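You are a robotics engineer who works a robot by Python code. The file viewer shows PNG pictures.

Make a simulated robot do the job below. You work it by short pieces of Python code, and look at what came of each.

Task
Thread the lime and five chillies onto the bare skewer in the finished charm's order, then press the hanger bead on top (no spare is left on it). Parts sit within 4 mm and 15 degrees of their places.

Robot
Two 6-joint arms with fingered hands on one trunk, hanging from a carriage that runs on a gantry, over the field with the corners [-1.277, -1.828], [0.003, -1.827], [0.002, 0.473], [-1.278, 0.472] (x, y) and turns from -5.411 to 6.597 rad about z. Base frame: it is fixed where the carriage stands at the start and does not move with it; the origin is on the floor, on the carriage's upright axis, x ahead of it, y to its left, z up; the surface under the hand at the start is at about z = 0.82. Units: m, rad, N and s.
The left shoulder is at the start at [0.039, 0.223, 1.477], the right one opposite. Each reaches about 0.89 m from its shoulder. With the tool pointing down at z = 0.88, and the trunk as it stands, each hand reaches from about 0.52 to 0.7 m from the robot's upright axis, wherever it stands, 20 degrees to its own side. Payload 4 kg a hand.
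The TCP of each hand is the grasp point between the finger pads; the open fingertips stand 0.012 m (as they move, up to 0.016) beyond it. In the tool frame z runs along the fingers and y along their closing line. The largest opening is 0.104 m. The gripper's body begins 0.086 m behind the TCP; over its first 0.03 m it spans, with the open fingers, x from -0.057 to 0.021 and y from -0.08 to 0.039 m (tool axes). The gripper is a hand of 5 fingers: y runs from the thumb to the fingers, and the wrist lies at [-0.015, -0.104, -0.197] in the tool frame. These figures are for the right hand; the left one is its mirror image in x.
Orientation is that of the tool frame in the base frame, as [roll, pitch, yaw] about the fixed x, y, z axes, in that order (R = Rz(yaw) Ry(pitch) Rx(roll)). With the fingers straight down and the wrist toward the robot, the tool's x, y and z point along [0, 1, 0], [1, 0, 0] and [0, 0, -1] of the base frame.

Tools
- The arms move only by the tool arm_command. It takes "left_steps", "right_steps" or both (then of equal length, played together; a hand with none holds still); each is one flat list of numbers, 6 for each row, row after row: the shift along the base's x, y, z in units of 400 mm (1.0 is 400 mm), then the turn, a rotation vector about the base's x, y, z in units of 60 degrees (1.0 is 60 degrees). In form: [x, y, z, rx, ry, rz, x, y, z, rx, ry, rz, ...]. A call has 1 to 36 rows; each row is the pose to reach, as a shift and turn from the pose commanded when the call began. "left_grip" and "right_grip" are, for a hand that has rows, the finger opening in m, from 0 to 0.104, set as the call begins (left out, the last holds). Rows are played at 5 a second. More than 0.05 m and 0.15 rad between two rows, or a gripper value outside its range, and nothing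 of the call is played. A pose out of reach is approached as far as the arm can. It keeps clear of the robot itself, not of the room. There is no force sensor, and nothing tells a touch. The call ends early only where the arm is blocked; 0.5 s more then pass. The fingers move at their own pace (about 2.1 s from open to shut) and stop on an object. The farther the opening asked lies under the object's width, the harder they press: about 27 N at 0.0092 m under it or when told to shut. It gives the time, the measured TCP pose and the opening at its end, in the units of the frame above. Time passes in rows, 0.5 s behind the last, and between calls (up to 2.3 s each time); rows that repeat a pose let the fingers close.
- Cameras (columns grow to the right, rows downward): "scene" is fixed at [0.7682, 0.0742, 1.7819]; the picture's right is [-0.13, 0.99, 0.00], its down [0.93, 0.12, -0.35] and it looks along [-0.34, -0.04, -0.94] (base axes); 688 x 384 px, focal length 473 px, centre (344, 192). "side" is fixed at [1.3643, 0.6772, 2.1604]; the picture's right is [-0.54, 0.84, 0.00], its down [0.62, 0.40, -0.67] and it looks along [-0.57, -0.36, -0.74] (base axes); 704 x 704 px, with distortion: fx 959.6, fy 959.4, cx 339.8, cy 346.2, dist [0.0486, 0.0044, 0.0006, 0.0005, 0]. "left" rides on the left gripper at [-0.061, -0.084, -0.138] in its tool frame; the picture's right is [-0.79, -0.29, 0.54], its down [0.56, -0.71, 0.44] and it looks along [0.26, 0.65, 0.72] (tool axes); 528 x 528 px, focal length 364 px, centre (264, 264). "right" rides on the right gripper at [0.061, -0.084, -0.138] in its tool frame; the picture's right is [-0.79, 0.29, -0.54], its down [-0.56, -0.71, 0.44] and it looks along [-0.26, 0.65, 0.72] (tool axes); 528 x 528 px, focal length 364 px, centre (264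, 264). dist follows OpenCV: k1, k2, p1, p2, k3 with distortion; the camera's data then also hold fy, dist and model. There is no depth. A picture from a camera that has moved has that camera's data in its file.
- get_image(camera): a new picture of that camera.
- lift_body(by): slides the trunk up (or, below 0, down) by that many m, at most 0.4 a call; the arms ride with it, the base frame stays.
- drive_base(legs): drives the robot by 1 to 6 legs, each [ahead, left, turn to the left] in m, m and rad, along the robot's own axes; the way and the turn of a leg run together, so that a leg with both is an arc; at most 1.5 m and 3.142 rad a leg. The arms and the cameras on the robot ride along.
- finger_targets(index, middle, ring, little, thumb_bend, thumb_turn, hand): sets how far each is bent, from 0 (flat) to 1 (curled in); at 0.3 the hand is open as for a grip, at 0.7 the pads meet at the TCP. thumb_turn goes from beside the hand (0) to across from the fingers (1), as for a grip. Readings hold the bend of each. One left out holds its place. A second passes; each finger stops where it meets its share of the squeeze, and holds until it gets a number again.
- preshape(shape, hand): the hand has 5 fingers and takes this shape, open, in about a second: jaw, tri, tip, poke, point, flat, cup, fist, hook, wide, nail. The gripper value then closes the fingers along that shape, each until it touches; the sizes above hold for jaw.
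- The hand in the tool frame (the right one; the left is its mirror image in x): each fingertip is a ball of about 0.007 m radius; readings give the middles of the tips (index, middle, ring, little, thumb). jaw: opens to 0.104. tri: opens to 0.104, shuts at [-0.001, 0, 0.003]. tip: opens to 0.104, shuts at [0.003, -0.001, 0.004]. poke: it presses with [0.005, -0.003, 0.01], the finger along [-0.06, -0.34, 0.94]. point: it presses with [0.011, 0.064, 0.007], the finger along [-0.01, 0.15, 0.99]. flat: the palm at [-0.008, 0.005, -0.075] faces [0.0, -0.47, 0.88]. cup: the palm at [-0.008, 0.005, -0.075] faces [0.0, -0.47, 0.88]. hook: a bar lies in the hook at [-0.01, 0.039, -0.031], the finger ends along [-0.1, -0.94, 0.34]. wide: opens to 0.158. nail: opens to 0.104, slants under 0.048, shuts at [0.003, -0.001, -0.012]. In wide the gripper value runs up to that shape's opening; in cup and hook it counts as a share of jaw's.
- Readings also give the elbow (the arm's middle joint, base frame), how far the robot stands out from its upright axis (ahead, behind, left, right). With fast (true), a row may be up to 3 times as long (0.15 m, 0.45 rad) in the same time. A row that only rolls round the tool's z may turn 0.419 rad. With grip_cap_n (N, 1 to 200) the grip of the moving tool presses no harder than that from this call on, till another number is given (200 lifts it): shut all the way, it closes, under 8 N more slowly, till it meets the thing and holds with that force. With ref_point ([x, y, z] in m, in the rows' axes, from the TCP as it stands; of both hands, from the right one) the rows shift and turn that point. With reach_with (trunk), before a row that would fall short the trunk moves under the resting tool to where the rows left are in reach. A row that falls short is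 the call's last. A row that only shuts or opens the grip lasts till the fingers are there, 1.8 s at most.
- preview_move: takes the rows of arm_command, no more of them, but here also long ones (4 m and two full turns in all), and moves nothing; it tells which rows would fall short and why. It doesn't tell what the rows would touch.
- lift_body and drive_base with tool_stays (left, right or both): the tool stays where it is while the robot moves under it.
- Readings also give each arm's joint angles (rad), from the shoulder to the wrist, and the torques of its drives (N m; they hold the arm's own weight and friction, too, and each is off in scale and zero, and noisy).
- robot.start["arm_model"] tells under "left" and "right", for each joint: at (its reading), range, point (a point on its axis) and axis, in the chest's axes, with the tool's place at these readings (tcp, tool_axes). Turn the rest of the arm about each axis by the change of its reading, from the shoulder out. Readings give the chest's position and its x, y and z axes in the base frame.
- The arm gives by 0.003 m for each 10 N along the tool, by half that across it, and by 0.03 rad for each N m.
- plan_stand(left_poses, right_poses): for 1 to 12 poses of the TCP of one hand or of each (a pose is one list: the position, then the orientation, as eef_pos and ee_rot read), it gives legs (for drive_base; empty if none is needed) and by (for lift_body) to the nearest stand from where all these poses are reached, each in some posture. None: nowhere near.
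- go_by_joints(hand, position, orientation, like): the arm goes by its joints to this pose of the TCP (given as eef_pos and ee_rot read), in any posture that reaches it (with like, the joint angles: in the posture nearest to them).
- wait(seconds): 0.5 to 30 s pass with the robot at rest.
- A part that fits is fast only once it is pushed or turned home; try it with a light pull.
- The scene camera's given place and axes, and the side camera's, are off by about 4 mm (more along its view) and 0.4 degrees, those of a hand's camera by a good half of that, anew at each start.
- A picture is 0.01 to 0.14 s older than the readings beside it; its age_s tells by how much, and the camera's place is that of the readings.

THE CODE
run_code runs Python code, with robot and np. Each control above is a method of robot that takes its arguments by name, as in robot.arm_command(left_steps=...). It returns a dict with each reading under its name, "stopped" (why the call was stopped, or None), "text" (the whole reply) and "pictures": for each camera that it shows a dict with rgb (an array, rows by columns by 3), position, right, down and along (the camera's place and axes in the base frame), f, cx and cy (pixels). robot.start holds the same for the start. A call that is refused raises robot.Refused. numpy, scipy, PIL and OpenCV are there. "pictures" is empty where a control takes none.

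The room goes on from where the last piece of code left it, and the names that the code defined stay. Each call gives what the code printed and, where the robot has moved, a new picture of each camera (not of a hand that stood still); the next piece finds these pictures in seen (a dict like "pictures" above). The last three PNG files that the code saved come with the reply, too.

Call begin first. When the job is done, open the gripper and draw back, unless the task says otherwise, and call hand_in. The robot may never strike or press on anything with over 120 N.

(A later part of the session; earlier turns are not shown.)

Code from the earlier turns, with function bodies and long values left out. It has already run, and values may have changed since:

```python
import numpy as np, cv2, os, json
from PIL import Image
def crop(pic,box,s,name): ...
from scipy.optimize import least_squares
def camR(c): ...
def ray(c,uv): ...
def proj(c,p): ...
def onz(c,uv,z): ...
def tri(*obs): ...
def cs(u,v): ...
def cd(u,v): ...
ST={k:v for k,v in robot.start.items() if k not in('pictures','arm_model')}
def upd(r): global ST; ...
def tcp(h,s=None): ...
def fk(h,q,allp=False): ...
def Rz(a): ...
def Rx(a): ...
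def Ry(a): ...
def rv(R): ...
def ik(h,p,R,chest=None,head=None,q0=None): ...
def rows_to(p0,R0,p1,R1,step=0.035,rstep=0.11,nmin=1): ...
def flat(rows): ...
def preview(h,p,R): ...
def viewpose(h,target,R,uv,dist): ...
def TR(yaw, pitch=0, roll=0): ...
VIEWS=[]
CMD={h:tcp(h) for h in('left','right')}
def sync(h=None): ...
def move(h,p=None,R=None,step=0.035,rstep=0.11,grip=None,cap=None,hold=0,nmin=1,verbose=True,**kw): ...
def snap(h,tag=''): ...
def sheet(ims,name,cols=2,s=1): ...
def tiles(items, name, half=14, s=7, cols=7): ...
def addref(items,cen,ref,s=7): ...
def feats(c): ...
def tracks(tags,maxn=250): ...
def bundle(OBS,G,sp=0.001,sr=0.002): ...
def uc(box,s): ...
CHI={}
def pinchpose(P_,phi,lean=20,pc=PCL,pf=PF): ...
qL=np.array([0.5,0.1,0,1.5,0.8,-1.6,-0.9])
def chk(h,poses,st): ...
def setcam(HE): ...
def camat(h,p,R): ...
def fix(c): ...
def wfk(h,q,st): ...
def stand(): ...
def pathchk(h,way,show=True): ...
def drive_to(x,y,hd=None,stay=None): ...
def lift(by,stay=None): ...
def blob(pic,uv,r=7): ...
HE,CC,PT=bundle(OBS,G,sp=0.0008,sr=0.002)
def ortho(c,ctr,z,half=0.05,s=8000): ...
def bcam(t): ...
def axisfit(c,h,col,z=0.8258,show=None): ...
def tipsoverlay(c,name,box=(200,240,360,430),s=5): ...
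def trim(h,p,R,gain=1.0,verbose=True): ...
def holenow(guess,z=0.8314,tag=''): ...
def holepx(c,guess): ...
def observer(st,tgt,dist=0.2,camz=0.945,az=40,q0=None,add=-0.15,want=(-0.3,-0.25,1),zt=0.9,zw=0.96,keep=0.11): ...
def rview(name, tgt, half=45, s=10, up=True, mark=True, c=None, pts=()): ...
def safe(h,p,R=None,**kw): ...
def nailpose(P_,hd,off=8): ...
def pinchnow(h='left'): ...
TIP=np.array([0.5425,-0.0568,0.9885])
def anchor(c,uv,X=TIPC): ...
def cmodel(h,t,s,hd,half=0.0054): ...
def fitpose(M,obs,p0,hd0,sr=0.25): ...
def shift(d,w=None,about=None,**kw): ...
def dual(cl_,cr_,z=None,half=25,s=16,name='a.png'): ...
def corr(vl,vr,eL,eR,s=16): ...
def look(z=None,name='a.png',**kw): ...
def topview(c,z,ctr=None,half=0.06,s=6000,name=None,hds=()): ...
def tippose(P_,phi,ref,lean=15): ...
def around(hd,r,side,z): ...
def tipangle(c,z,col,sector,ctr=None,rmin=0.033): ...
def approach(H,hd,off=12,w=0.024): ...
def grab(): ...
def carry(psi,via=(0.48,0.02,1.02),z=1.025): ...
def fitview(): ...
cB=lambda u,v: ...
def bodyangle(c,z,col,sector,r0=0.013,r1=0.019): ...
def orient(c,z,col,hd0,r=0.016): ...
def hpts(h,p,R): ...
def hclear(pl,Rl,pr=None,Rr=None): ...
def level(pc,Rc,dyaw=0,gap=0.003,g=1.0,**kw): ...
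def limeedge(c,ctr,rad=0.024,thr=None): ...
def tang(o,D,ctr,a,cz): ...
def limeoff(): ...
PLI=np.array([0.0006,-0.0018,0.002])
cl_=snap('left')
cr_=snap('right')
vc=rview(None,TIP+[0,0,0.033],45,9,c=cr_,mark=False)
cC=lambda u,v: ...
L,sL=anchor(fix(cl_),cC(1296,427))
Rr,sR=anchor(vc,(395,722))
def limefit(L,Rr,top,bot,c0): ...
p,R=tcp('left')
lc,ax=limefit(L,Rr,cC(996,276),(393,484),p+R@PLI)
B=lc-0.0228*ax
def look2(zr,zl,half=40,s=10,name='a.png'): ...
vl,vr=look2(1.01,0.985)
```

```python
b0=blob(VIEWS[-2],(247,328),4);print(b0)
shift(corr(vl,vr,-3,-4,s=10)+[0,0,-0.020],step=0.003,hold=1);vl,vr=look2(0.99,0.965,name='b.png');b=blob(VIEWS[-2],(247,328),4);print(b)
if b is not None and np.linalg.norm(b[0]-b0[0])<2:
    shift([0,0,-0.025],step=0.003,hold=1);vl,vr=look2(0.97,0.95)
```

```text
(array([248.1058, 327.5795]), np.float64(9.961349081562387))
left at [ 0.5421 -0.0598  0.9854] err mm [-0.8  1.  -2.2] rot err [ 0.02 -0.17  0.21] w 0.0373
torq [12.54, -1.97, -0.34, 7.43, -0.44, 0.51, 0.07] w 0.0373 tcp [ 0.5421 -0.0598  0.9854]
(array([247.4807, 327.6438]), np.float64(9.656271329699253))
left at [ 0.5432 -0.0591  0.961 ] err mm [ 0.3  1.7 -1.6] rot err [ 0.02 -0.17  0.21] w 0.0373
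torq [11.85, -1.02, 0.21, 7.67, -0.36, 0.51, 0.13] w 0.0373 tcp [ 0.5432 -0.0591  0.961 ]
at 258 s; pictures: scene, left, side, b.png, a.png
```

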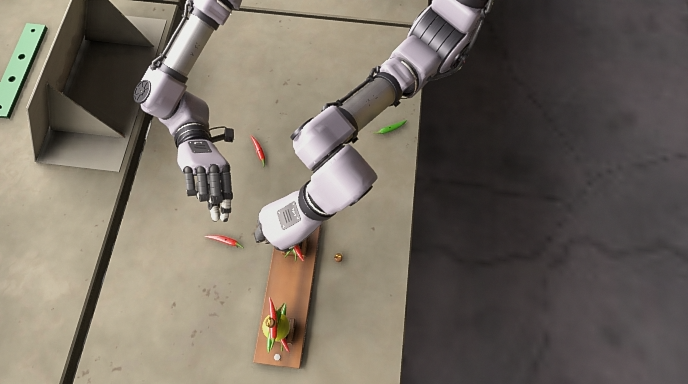

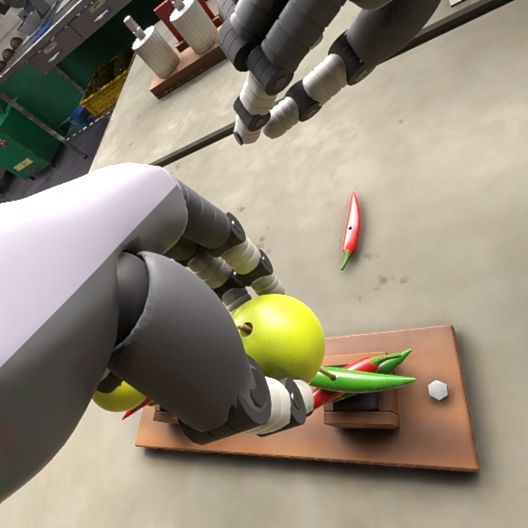

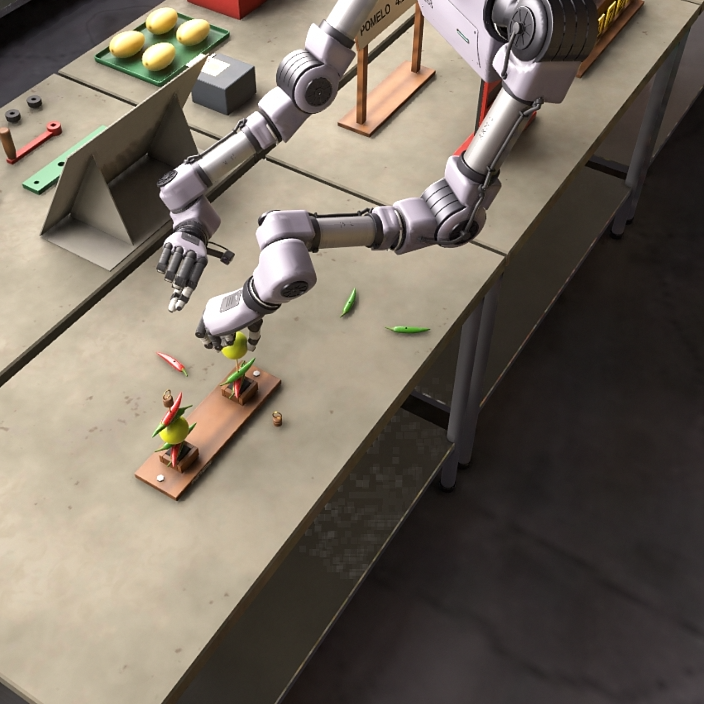

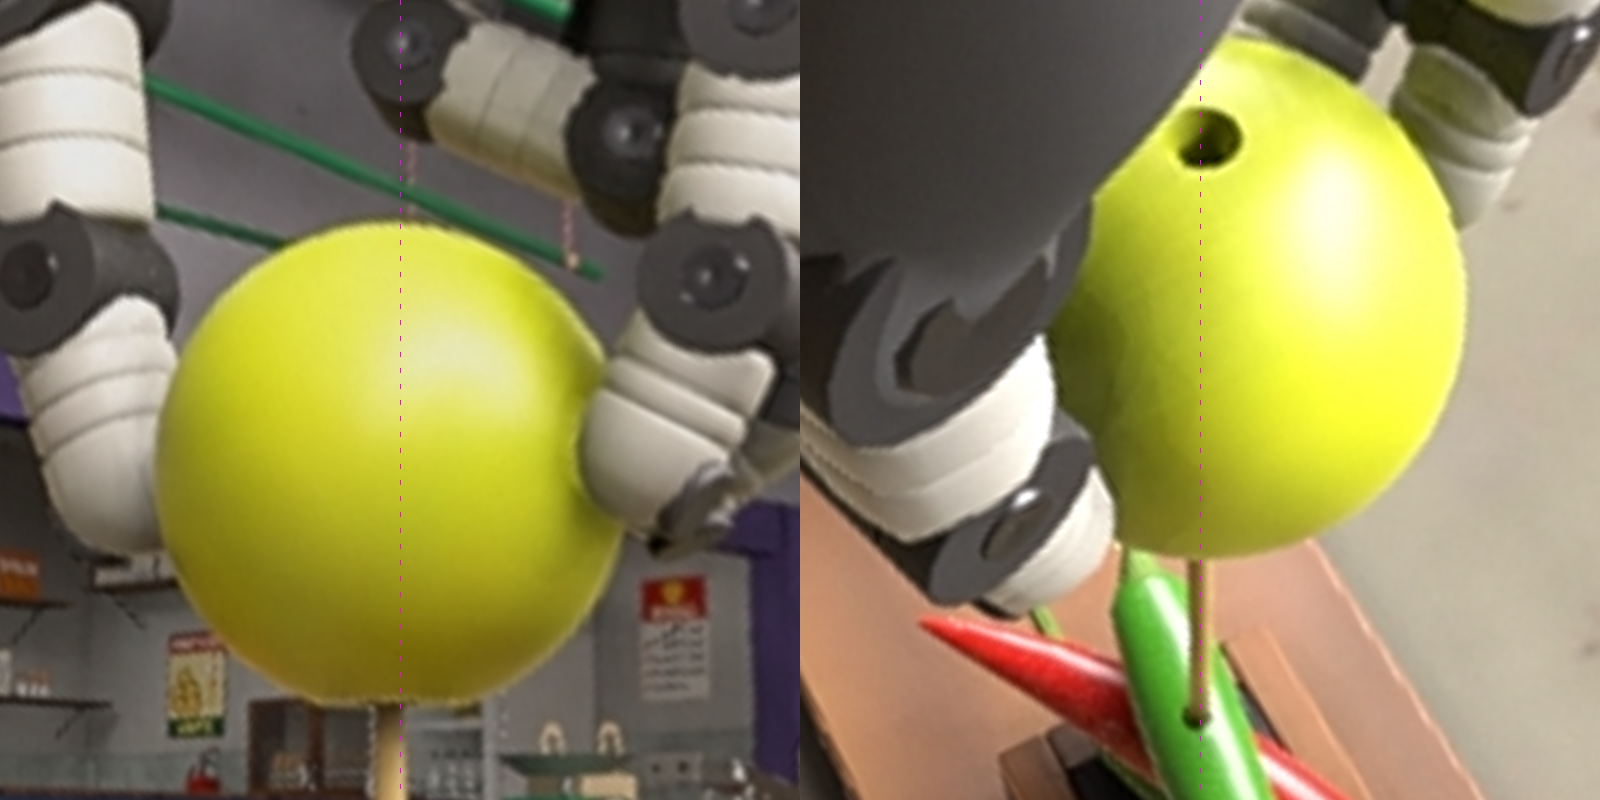

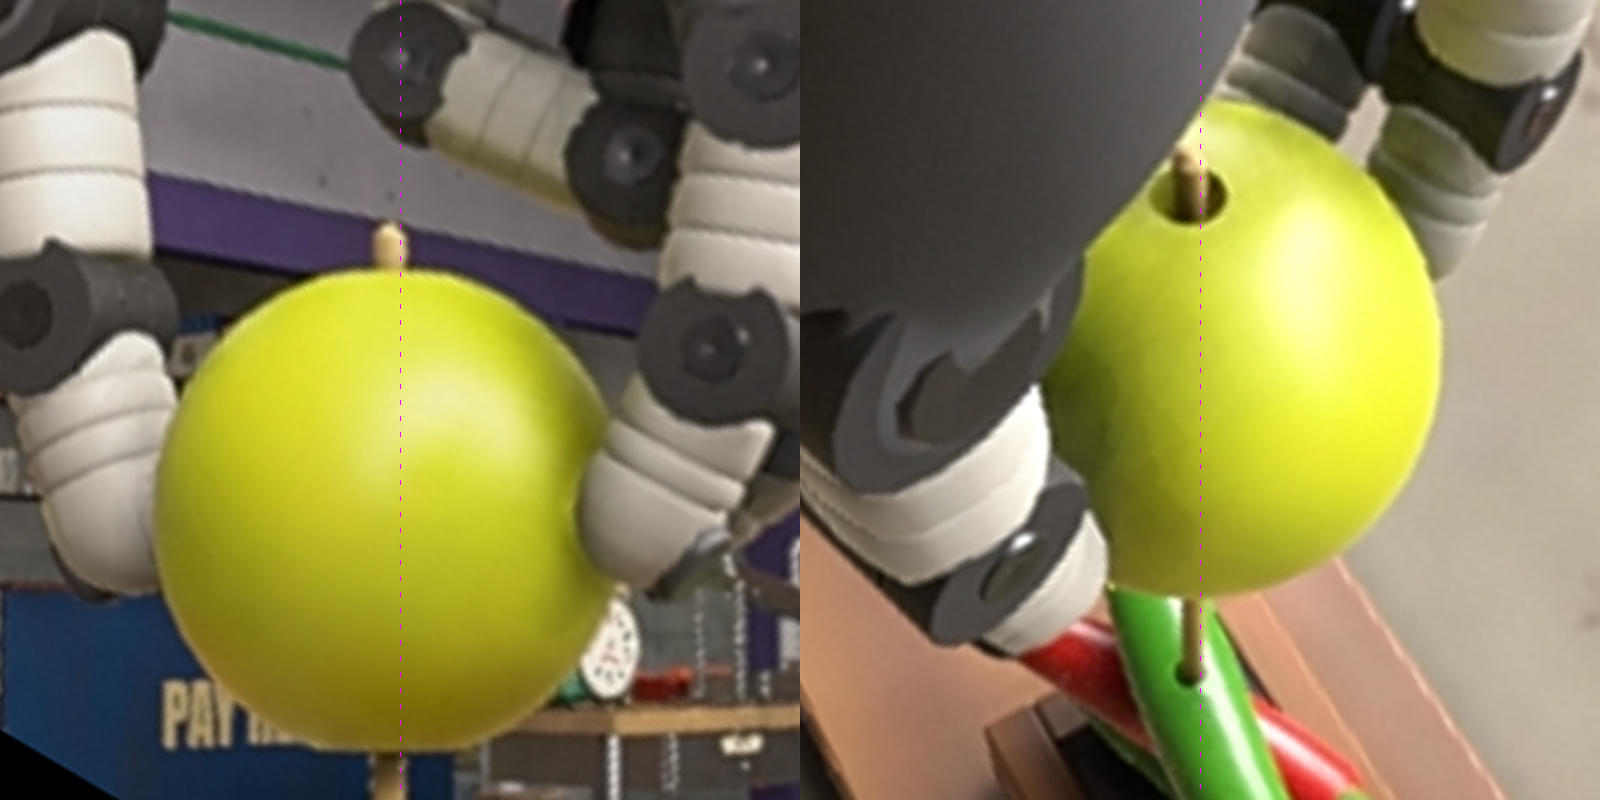

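```python
shift([0,0,-0.036],step=0.004,hold=1);vl,vr=look2(0.965,0.93,half=50,s=8)
```

```text
left at [ 0.544  -0.0607  0.9258] err mm [ 1.1  0.1 -0.8] rot err [ 0.02 -0.17  0.21] w 0.0373
torq [12.34, -1.19, -0.17, 7.82, -0.36, 0.47, 0.11] w 0.0373 tcp [ 0.544  -0.0607  0.9258]
at 260 s; pictures: scene, left, side, a.png
```

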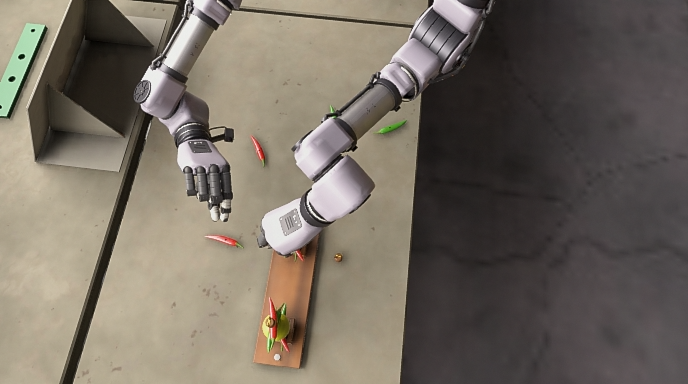

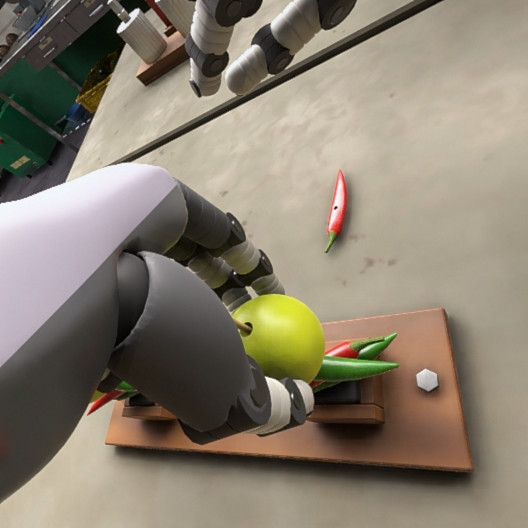

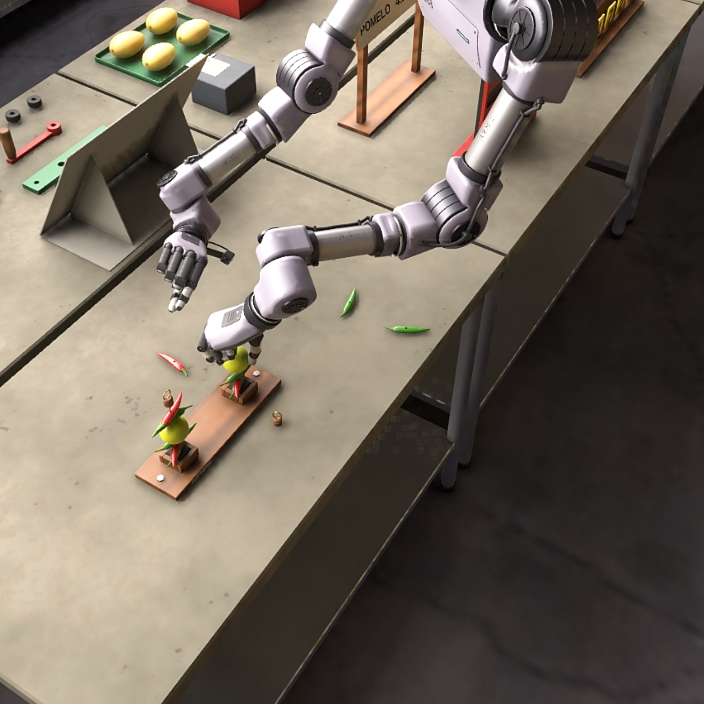

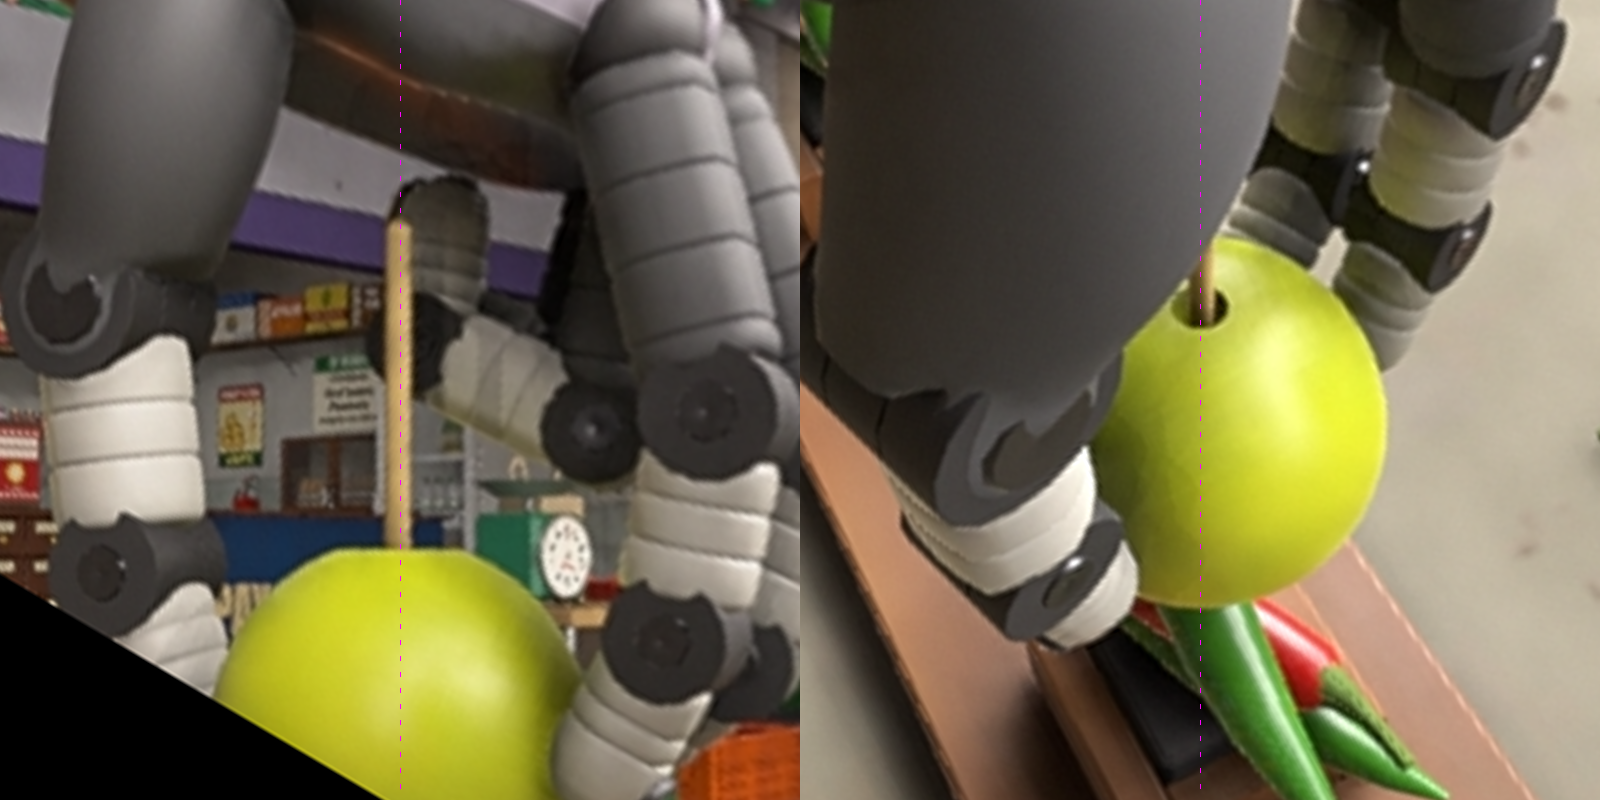

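```python
shift([0,0,-0.008],step=0.002,hold=1);vl,vr=look2(0.965,0.93,half=50,s=8,name='b.png')
move('left',grip=0.068,hold=6);vl,vr=look2(0.965,0.93,half=50,s=8,name='c.png')
shift([0,0,0.11],step=0.015)
safe('left',[0.56,0.04,1.0],TR(-65))
c=snap('left');cc=fix(c);sc=fix(snap('scene'))
v=rview(None,[TIP[0],TIP[1],0.915],80,4,c=c,mark=False)
sheet([topview(cc,0.885,hds=[-13.6]),v['im']],'a.png')
```

```text
left at [ 0.5424 -0.0601  0.9181] err mm [-0.5  0.7 -0.5] rot err [ 0.02 -0.17  0.21] w 0.0371
torq [12.73, -1.84, -0.28, 7.5, -0.41, 0.44, 0.12] w 0.0371 tcp [ 0.5424 -0.0601  0.9181]
left at [ 0.5424 -0.0602  0.9184] err mm [-0.5  0.6 -0.2] rot err [ 0.02 -0.17  0.21] w 0.0714
torq [11.89, -1.22, -0.05, 7.12, -0.37, 0.34, 0.13] w 0.0714 tcp [ 0.5424 -0.0602  0.9184]
left at [ 0.543  -0.0591  1.0286] err mm [ 0.1  1.7 -0. ] rot err [ 0.02 -0.17  0.21] w 0.0714
left at [0.5606 0.0414 0.9972] err mm [ 0.6  1.4 -2.8] rot err [-0.31 -0.08  0.1 ] w 0.0714
at 268 s; pictures: scene, left, side, b.png, c.png, a.png
```

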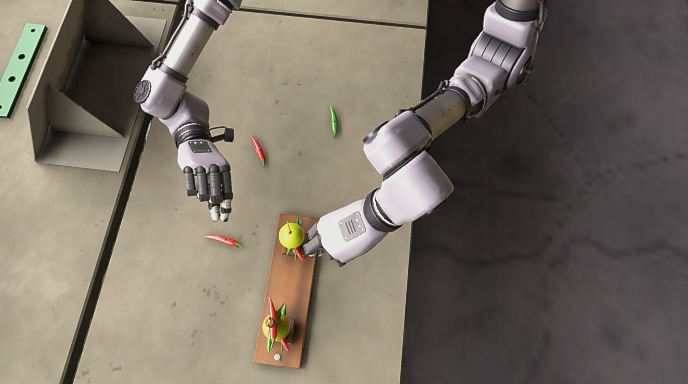

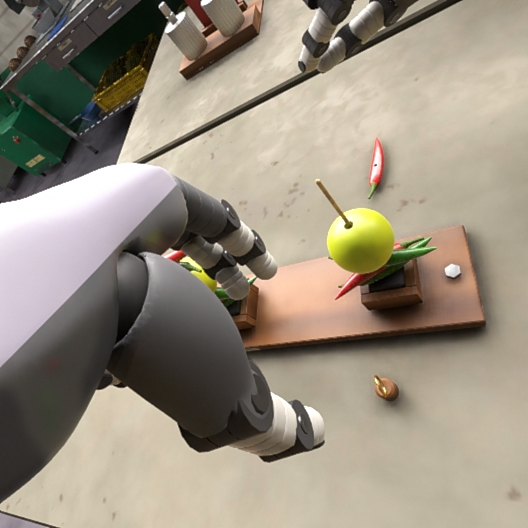

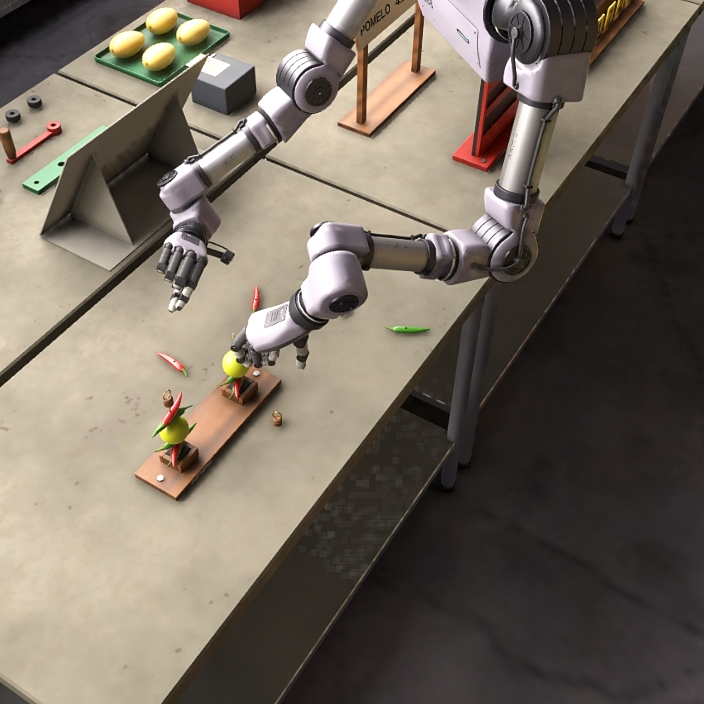

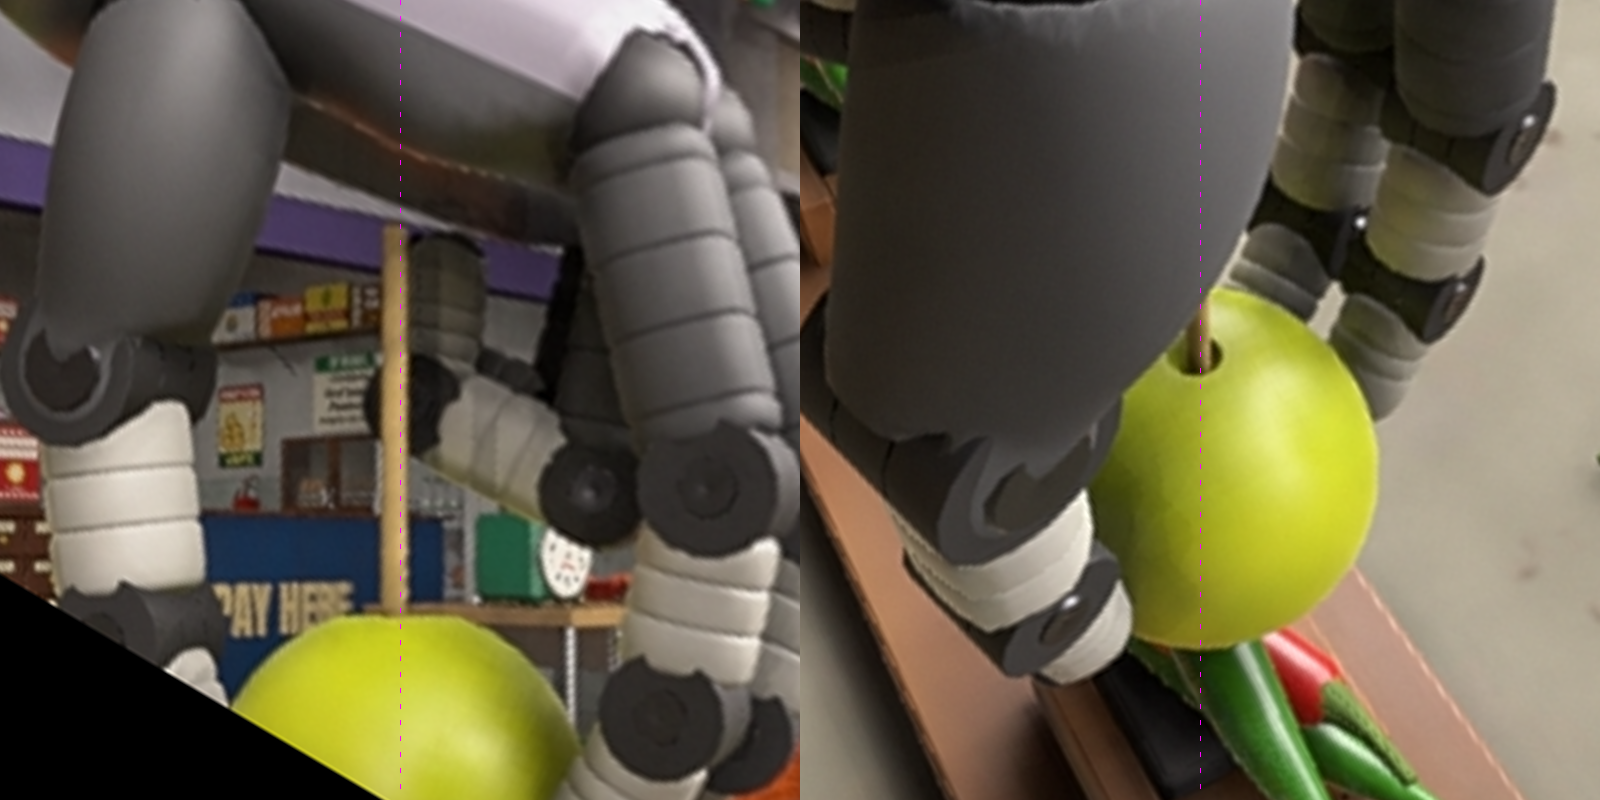

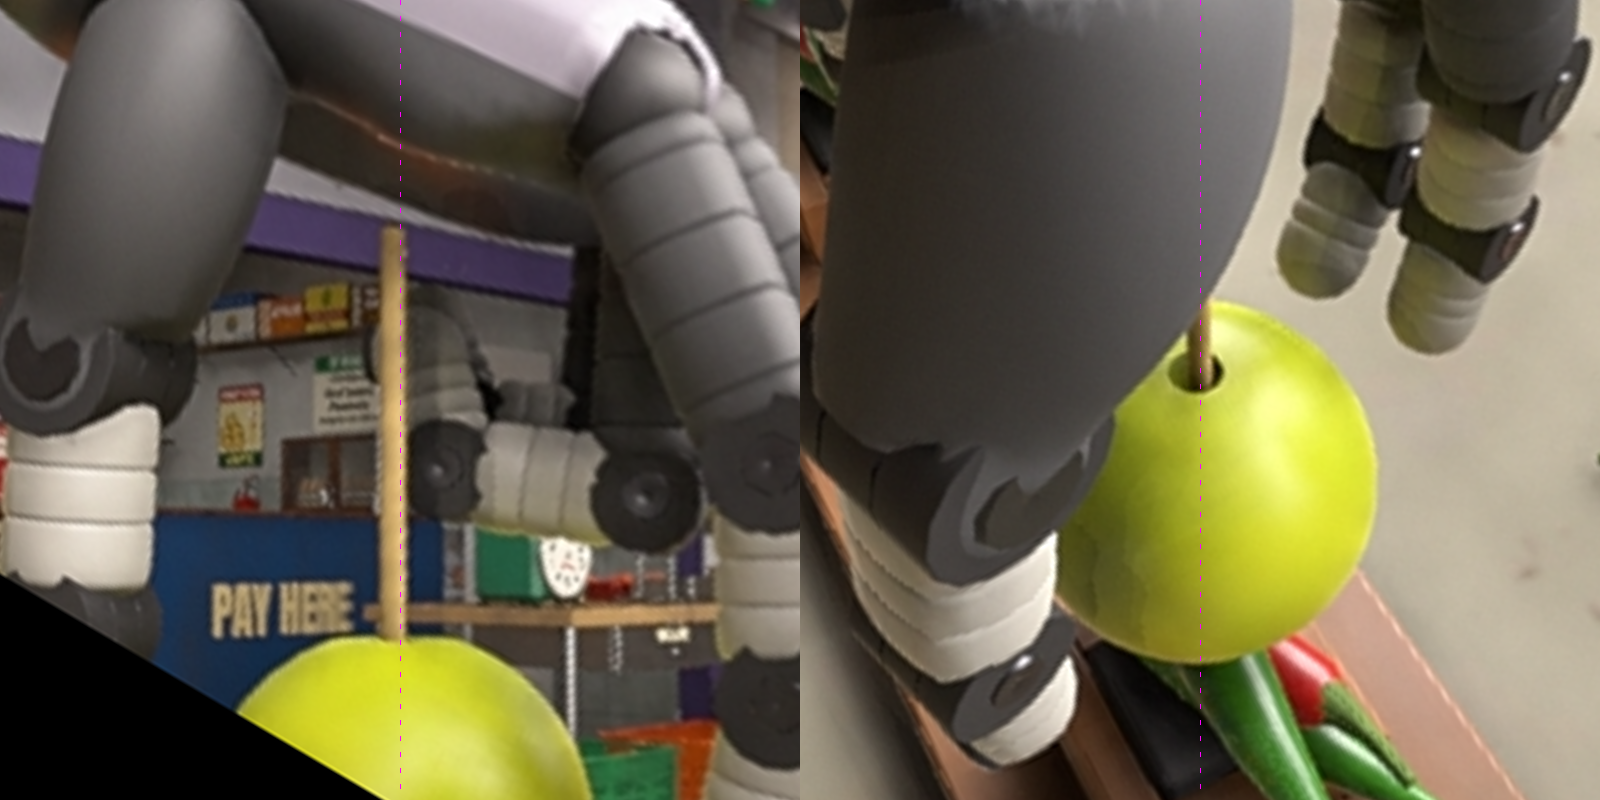

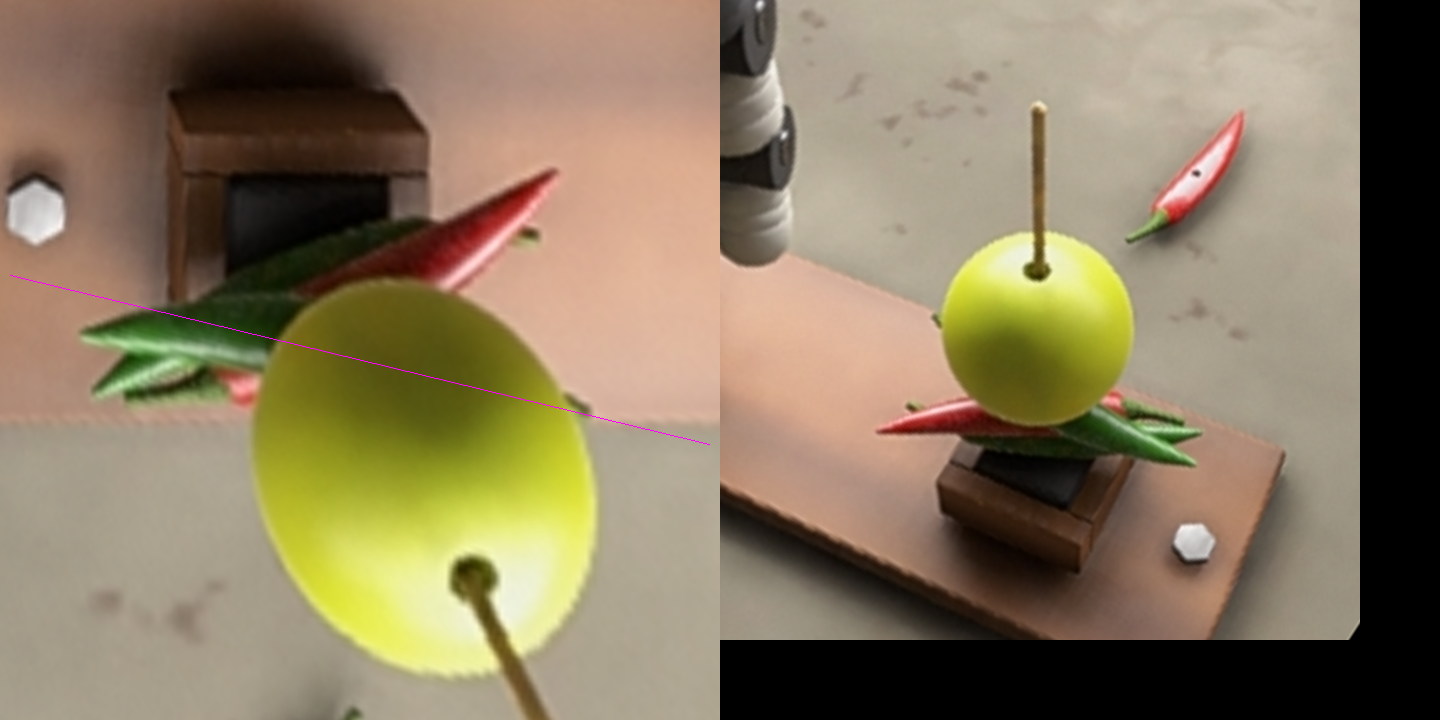

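```python
print(stand())
for z in(0.95,1.0,1.05,1.1,1.15): print(z,onz(CC['D0'],(354,50),z),onz(CC['D0'],(348,2),z),onz(CC['D0'],(484,72),z))
g2=CHI['g2'][1]+[0.001,0.003,0];rb=PT['redBh']
def showik(h,p,R,st,q0=None):
    q,e,m=ik(h,p,R,chest=[st[0],st[1],st[3]],head=np.radians(st[2]),q0=q0);pts=wfk(h,q,st)[2];print('  ',q.round(2),'e',round(e,4),'m',round(m,2),'elbow',pts[3].round(2),'wrist',pts[5].round(2));return q
for st in[(0,-0.17,0,1.45),(-0.05,-0.17,0,1.45),(-0.05,-0.15,-10,1.45),(-0.08,-0.12,-20,1.45),(-0.1,-0.1,-34,1.45)]:
    print(st)
    for z in(0.828,0.9,1.04): showik('left',*nailpose([g2[0],g2[1],z],41.5,0),st,np.array([-0.4,0,0,1.8,-0.5,-1,0.8]))
for st in[(0,-0.12,-34,1.45),(-0.05,-0.12,-34,1.45),(-0.1,-0.1,-34,1.45)]:
    print('redB',st)
    for z in(0.828,1.0): showik('left',*nailpose([rb[0],rb[1],z],-49,0),st,qL)
for dp in([0,-0.1,0.22],[0.02,-0.15,0.27],[0.03,-0.2,0.3]):
    print('park',dp);showik('right',CMD['right'][0]+dp,CMD['right'][1],stand())
```

```text
(-0.0029, 0.1004, np.float64(-34.20558036931015), 1.4504)
0.95 [-0.3621 -0.3824  0.95  ] [-0.5411 -0.5118  0.95  ] [-0.4415 -0.0837  0.95  ]
1.0 [-0.2908 -0.3387  1.    ] [-0.4625 -0.4627  1.    ] [-0.3669 -0.0523  1.    ]
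1.05 [-0.2195 -0.2949  1.05  ] [-0.3838 -0.4136  1.05  ] [-0.2923 -0.0209  1.05  ]
1.1 [-0.1482 -0.2512  1.1   ] [-0.3051 -0.3645  1.1   ] [-0.2178  0.0105  1.1   ]
1.15 [-0.0769 -0.2075  1.15  ] [-0.2264 -0.3154  1.15  ] [-0.1432  0.042   1.15  ]
(0, -0.17, 0, 1.45)
   [-0.58 -0.13  0.    1.67 -0.79 -0.69  1.15] e 0.0 m 0.27 elbow [-0.12  0.01  1.15] wrist [0.16 0.06 1.01]
   [-0.64 -0.2   0.    1.97 -0.67 -0.84  0.89] e 0.0 m 0.2 elbow [-0.14 -0.02  1.16] wrist [0.16 0.06 1.08]
   [-0.62 -0.4   0.    2.44 -0.59 -1.19  0.44] e 0.0021 m 0.0 elbow [-0.12 -0.08  1.17] wrist [0.16 0.06 1.22]
(-0.05, -0.17, 0, 1.45)
   [-0.45 -0.13  0.    1.61 -0.75 -0.75  1.09] e 0.0 m 0.27 elbow [-0.13  0.01  1.13] wrist [0.16 0.06 1.01]
   [-0.5  -0.19  0.    1.9  -0.65 -0.92  0.86] e 0.0 m 0.21 elbow [-0.14 -0.01  1.14] wrist [0.16 0.06 1.08]
   [-0.44 -0.36  0.    2.35 -0.62 -1.28  0.46] e 0.0 m 0.04 elbow [-0.12 -0.07  1.15] wrist [0.16 0.06 1.22]
(-0.05, -0.15, -10, 1.45)
   [-0.55 -0.09  0.    1.66 -0.8  -0.8   1.32] e 0.0 m 0.31 elbow [-0.13  0.06  1.14] wrist [0.16 0.06 1.01]
   [-0.61 -0.14  0.    1.95 -0.7  -0.96  1.1 ] e 0.0 m 0.26 elbow [-0.15  0.05  1.15] wrist [0.16 0.06 1.08]
   [-0.58 -0.29  0.    2.41 -0.65 -1.3   0.69] e 0.0 m 0.1 elbow [-0.14 -0.01  1.16] wrist [0.16 0.06 1.22]
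(-0.08, -0.12, -20, 1.45)
   [-0.57 -0.06  0.    1.66 -0.8  -0.9   1.49] e 0.0 m 0.34 elbow [-0.12  0.11  1.14] wrist [0.16 0.06 1.01]
   [-0.63 -0.1   0.    1.95 -0.73 -1.05  1.29] e 0.0 m 0.3 elbow [-0.14  0.1   1.16] wrist [0.16 0.06 1.08]
   [-0.61 -0.22  0.    2.41 -0.69 -1.38  0.9 ] e 0.0 m 0.1 elbow [-0.15  0.06  1.16] wrist [0.16 0.06 1.22]
(-0.1, -0.1, -34, 1.45)
   [-0.66  0.02  0.    1.69 -0.75 -1.    1.74] e 0.0 m 0.42 elbow [-0.09  0.17  1.16] wrist [0.16 0.06 1.01]
   [-0.74  0.01  0.    1.98 -0.68 -1.16  1.58] e 0.0 m 0.41 elbow [-0.12  0.18  1.18] wrist [0.16 0.06 1.08]
   [-0.78 -0.    0.    2.46 -0.63 -1.51  1.3 ] e 0.0 m 0.05 elbow [-0.13  0.19  1.19] wrist [0.16 0.06 1.22]
redB (0, -0.12, -34, 1.45)
   [-0.43 -0.29  0.    1.75  0.02 -0.71 -0.48] e 0.0 m 0.11 elbow [0.01 0.02 1.14] wrist [ 0.28 -0.08  1.01]
   [-0.45 -0.4   0.    2.32  0.03 -1.29 -0.56] e 0.0198 m 0.0 elbow [-0.01 -0.01  1.15] wrist [ 0.3  -0.06  1.18]
redB (-0.05, -0.12, -34, 1.45)
   [-0.32 -0.19  0.    1.69  0.06 -0.76 -0.41] e 0.0 m 0.21 elbow [0.01 0.03 1.12] wrist [ 0.28 -0.08  1.01]
   [-0.33 -0.37  0.    2.25 -0.06 -1.31 -0.5 ] e 0.0 m 0.03 elbow [-0.02 -0.02  1.14] wrist [ 0.28 -0.08  1.18]
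redB (-0.1, -0.1, -34, 1.45)
   [-0.18 -0.14  0.    1.57  0.08 -0.78 -0.37] e 0.0 m 0.26 elbow [0.01 0.04 1.11] wrist [ 0.28 -0.08  1.01]
   [-0.17 -0.26  0.    2.12 -0.03 -1.33 -0.39] e 0.0 m 0.14 elbow [-0.01  0.    1.12] wrist [ 0.28 -0.08  1.18]
park [0, -0.1, 0.22]
   [ 0.55 -0.04  0.    1.43  1.51 -1.08 -1.69] e 0.0 m 0.36 elbow [ 0.08 -0.21  1.17] wrist [ 0.35 -0.39  1.21]
park [0.02, -0.15, 0.27]
   [ 0.73  0.03  0.    1.28  1.56 -1.1  -1.65] e 0.0 m 0.43 elbow [ 0.11 -0.26  1.21] wrist [ 0.37 -0.44  1.26]
park [0.03, -0.2, 0.3]
   [ 0.89  0.1   0.    1.06  1.64 -1.13 -1.71] e 0.0 m 0.5 elbow [ 0.12 -0.29  1.26] wrist [ 0.38 -0.49  1.29]
at 268 s; pictures: none, as the robot has not moved
```

```python
OBS2=(CMD['right'][0].copy(),CMD['right'][1].copy());STAND0=stand()
upd(robot.preshape(shape='nail',hand='left'))
safe('left',*nailpose([0.46,0.10,1.0],-50,0),grip=0.024)
safe('right',OBS2[0]+[0.0,-0.06,0.08],OBS2[1]);safe('right',OBS2[0]+[0.03,-0.2,0.3],OBS2[1])
drive_to(-0.08,-0.12,-20,stay='left')
w=[nailpose([0.40,0.11,0.95],0,0),nailpose([g2[0]+0.035*np.cos(np.radians(118.5)),g2[1]+0.035*np.sin(np.radians(118.5)),0.875],41.5,0)]
pathchk('left',w)
```

```text
left at [0.4656 0.103  0.9884] err mm [2.1 1.  0.8] rot err [-0.2  -0.17 -0.01] w 0.0345
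right at [ 0.542  -0.2415  1.0681] err mm [-1.5  1.  -0.4] rot err [0.15 0.1  0.19] w 0.0114
right at [ 0.5714 -0.3808  1.2872] err mm [-2.1  1.7 -1.3] rot err [0.15 0.1  0.19] w 0.0114
base [-0.0555, -0.0536, -0.598] [-0.0551, -0.052, 1.4507] [0.4637 0.1006 0.9876] [ 0.5202 -0.5299  1.2865]
left margin 0.38 err 0.0 maxdq 0.2 q [-0.62  0.34  0.    2.1  -0.24 -1.02  0.94] wrist [0.296 0.129 1.135] elbow [0.032 0.297 1.169]
left margin 0.24 err 0.0 maxdq 0.22 q [-0.83 -0.16  0.    1.89 -0.88 -0.99  1.67] wrist [0.139 0.088 1.06 ] elbow [-0.119  0.193  1.2  ]
at 277 s; pictures: scene, right, left, side
```

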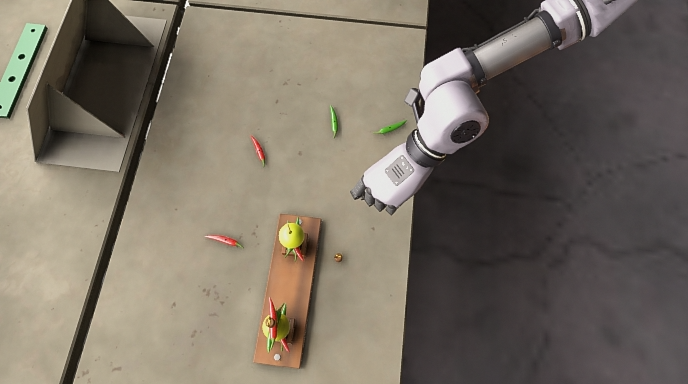

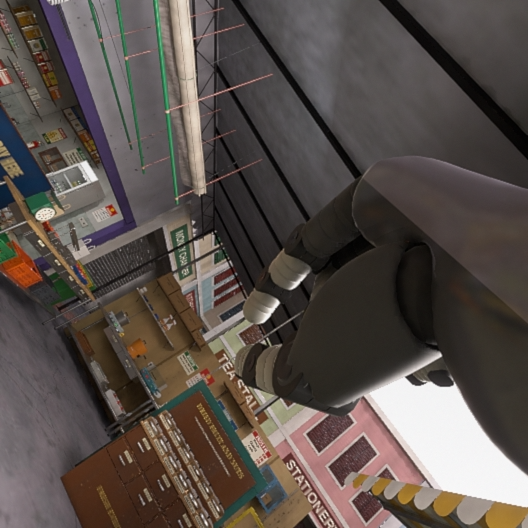

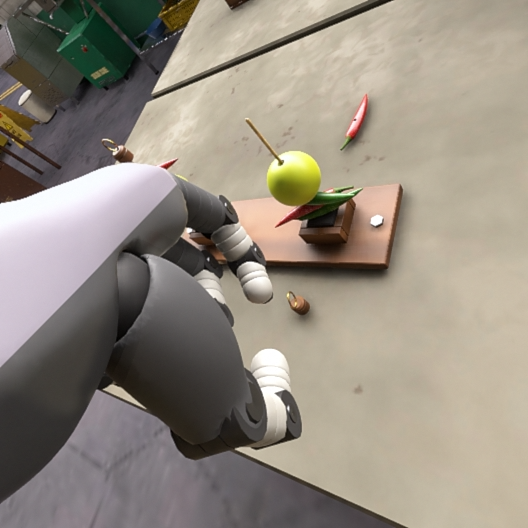

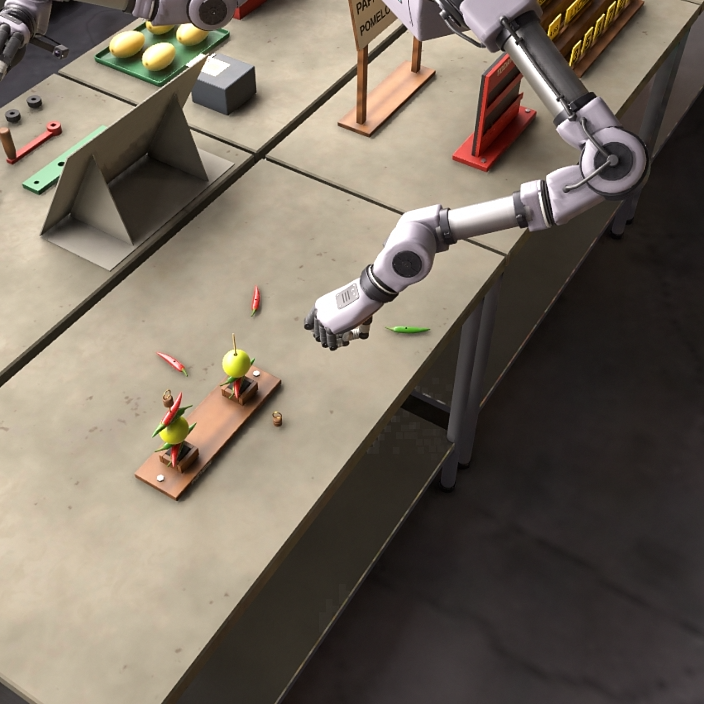

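```python
print(ST['text'])
```

```text
t: 277.3
left_eef_pos: [0.4637, 0.1006, 0.9876]
left_ee_rot: [3.139, -0.002, 0.699]
left_width: 0.0238
left_shape: nail
left_bend: [0.71, 0.93, 0.95, 0.96, 0.5, 1.0]
left_fingertips: [[-0.008, 0.0179, -0.0125], [0.0107, -0.0043, -0.0474], [0.0252, -0.0071, -0.0545], [0.0423, -0.0103, -0.0609], [-0.0001, -0.0206, -0.0129]]
left_joint angles: [-0.703, 1.066, 0.0, 2.101, 0.552, -0.567, 0.389]
left_joint torques: [0.95, 10.67, -0.39, 3.75, -0.99, 0.42, 0.15]
left_elbow: [0.2027, 0.4076, 1.3065]
right_eef_pos: [0.5202, -0.5299, 1.2865]
right_ee_rot: [2.029, 0.48, 2.005]
right_width: 0.0114
right_shape: tip
right_bend: [0.66, 0.93, 0.95, 0.96, 0.65, 1.0]
right_fingertips: [[0.0068, 0.0118, 0.0039], [-0.0097, -0.0039, -0.0464], [-0.0264, -0.0075, -0.0556], [-0.0423, -0.0092, -0.0617], [0.0004, -0.0145, 0.0027]]
right_joint angles: [0.878, 0.096, 0.0, 1.082, 1.642, -1.136, -1.703]
right_joint torques: [19.68, 0.18, 0.79, 7.66, 1.23, 0.32, 0.02]
right_elbow: [0.0676, -0.444, 1.2568]
trunk travel left (down, up): [-0.624, 0.176]
robot x, y, heading: [-0.0555, -0.0536, -0.598]
stands out: [0.762, 0.116, 0.604, 0.323]
chest position: [-0.0551, -0.052, 1.4507]
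chest axes: [[0.8271, -0.5621, 0.0001], [0.5621, 0.8271, -0.0001], [0.0, 0.0001, 1.0]]
cut short: leg 1
at 277 s; pictures: none, as the robot has not moved
```

```python
st=(-0.06,-0.13,-22,1.45)
for z in(0.828,0.9): showik('left',*nailpose([g2[0],g2[1],z],41.5,0),st,np.array([-0.4,0,0,1.8,-0.5,-1,0.8]))
safe('left',*nailpose([0.38,0.11,0.96],-5,0))
drive_to(-0.06,-0.13,-22)
print(ST['text'].split('\n')[-1])
w=nailpose([g2[0]+0.035*np.cos(np.radians(131.5)),g2[1]+0.035*np.sin(np.radians(131.5)),0.875],41.5,0)
pathchk('left',[w]);safe('left',*w)
hh,c=holenow(g2);print(hh);hd,off,wd,o=axisfit(fix(c),hh,'g');print(hd,off,wd);Image.fromarray(o).save('a.png')
```

```text
[-0.65 -0.04  0.    1.69 -0.81 -0.88  1.56] e 0.0 m 0.36 elbow [-0.11  0.12  1.16] wrist [0.16 0.06 1.01]
   [-0.72 -0.07  0.    1.98 -0.73 -1.03  1.37] e 0.0 m 0.33 elbow [-0.14  0.12  1.17] wrist [0.16 0.06 1.08]
left at [0.3814 0.1143 0.948 ] err mm [0.4 0.4 0.4] rot err [-0.18 -0.08  0.08] w 0.0238
base [-0.0567, -0.1265, -0.38] [-0.0584, -0.1282, 1.4506] [0.3309 0.1258 0.9473] [ 0.6059 -0.4738  1.2849]
chest axes: [[0.9276, -0.3737, 0.0], [0.3737, 0.9276, 0.0001], [0.0, -0.0001, 1.0]]
left margin 0.36 err 0.0 maxdq 0.24 q [-0.79 -0.01  0.    1.9  -0.74 -0.93  1.5 ] wrist [0.133 0.083 1.06 ] elbow [-0.146  0.144  1.186]
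left at [0.2204 0.1419 0.8653] err mm [-0.4  0.6  2.7] rot err [ 0.09 -0.19 -0.01] w 0.0238
[0.2425 0.1132 0.8314]
-61.49850956648156 0.00026760068004856683 0.014966485816151884
at 283 s; pictures: scene, right, left, side, a.png
```

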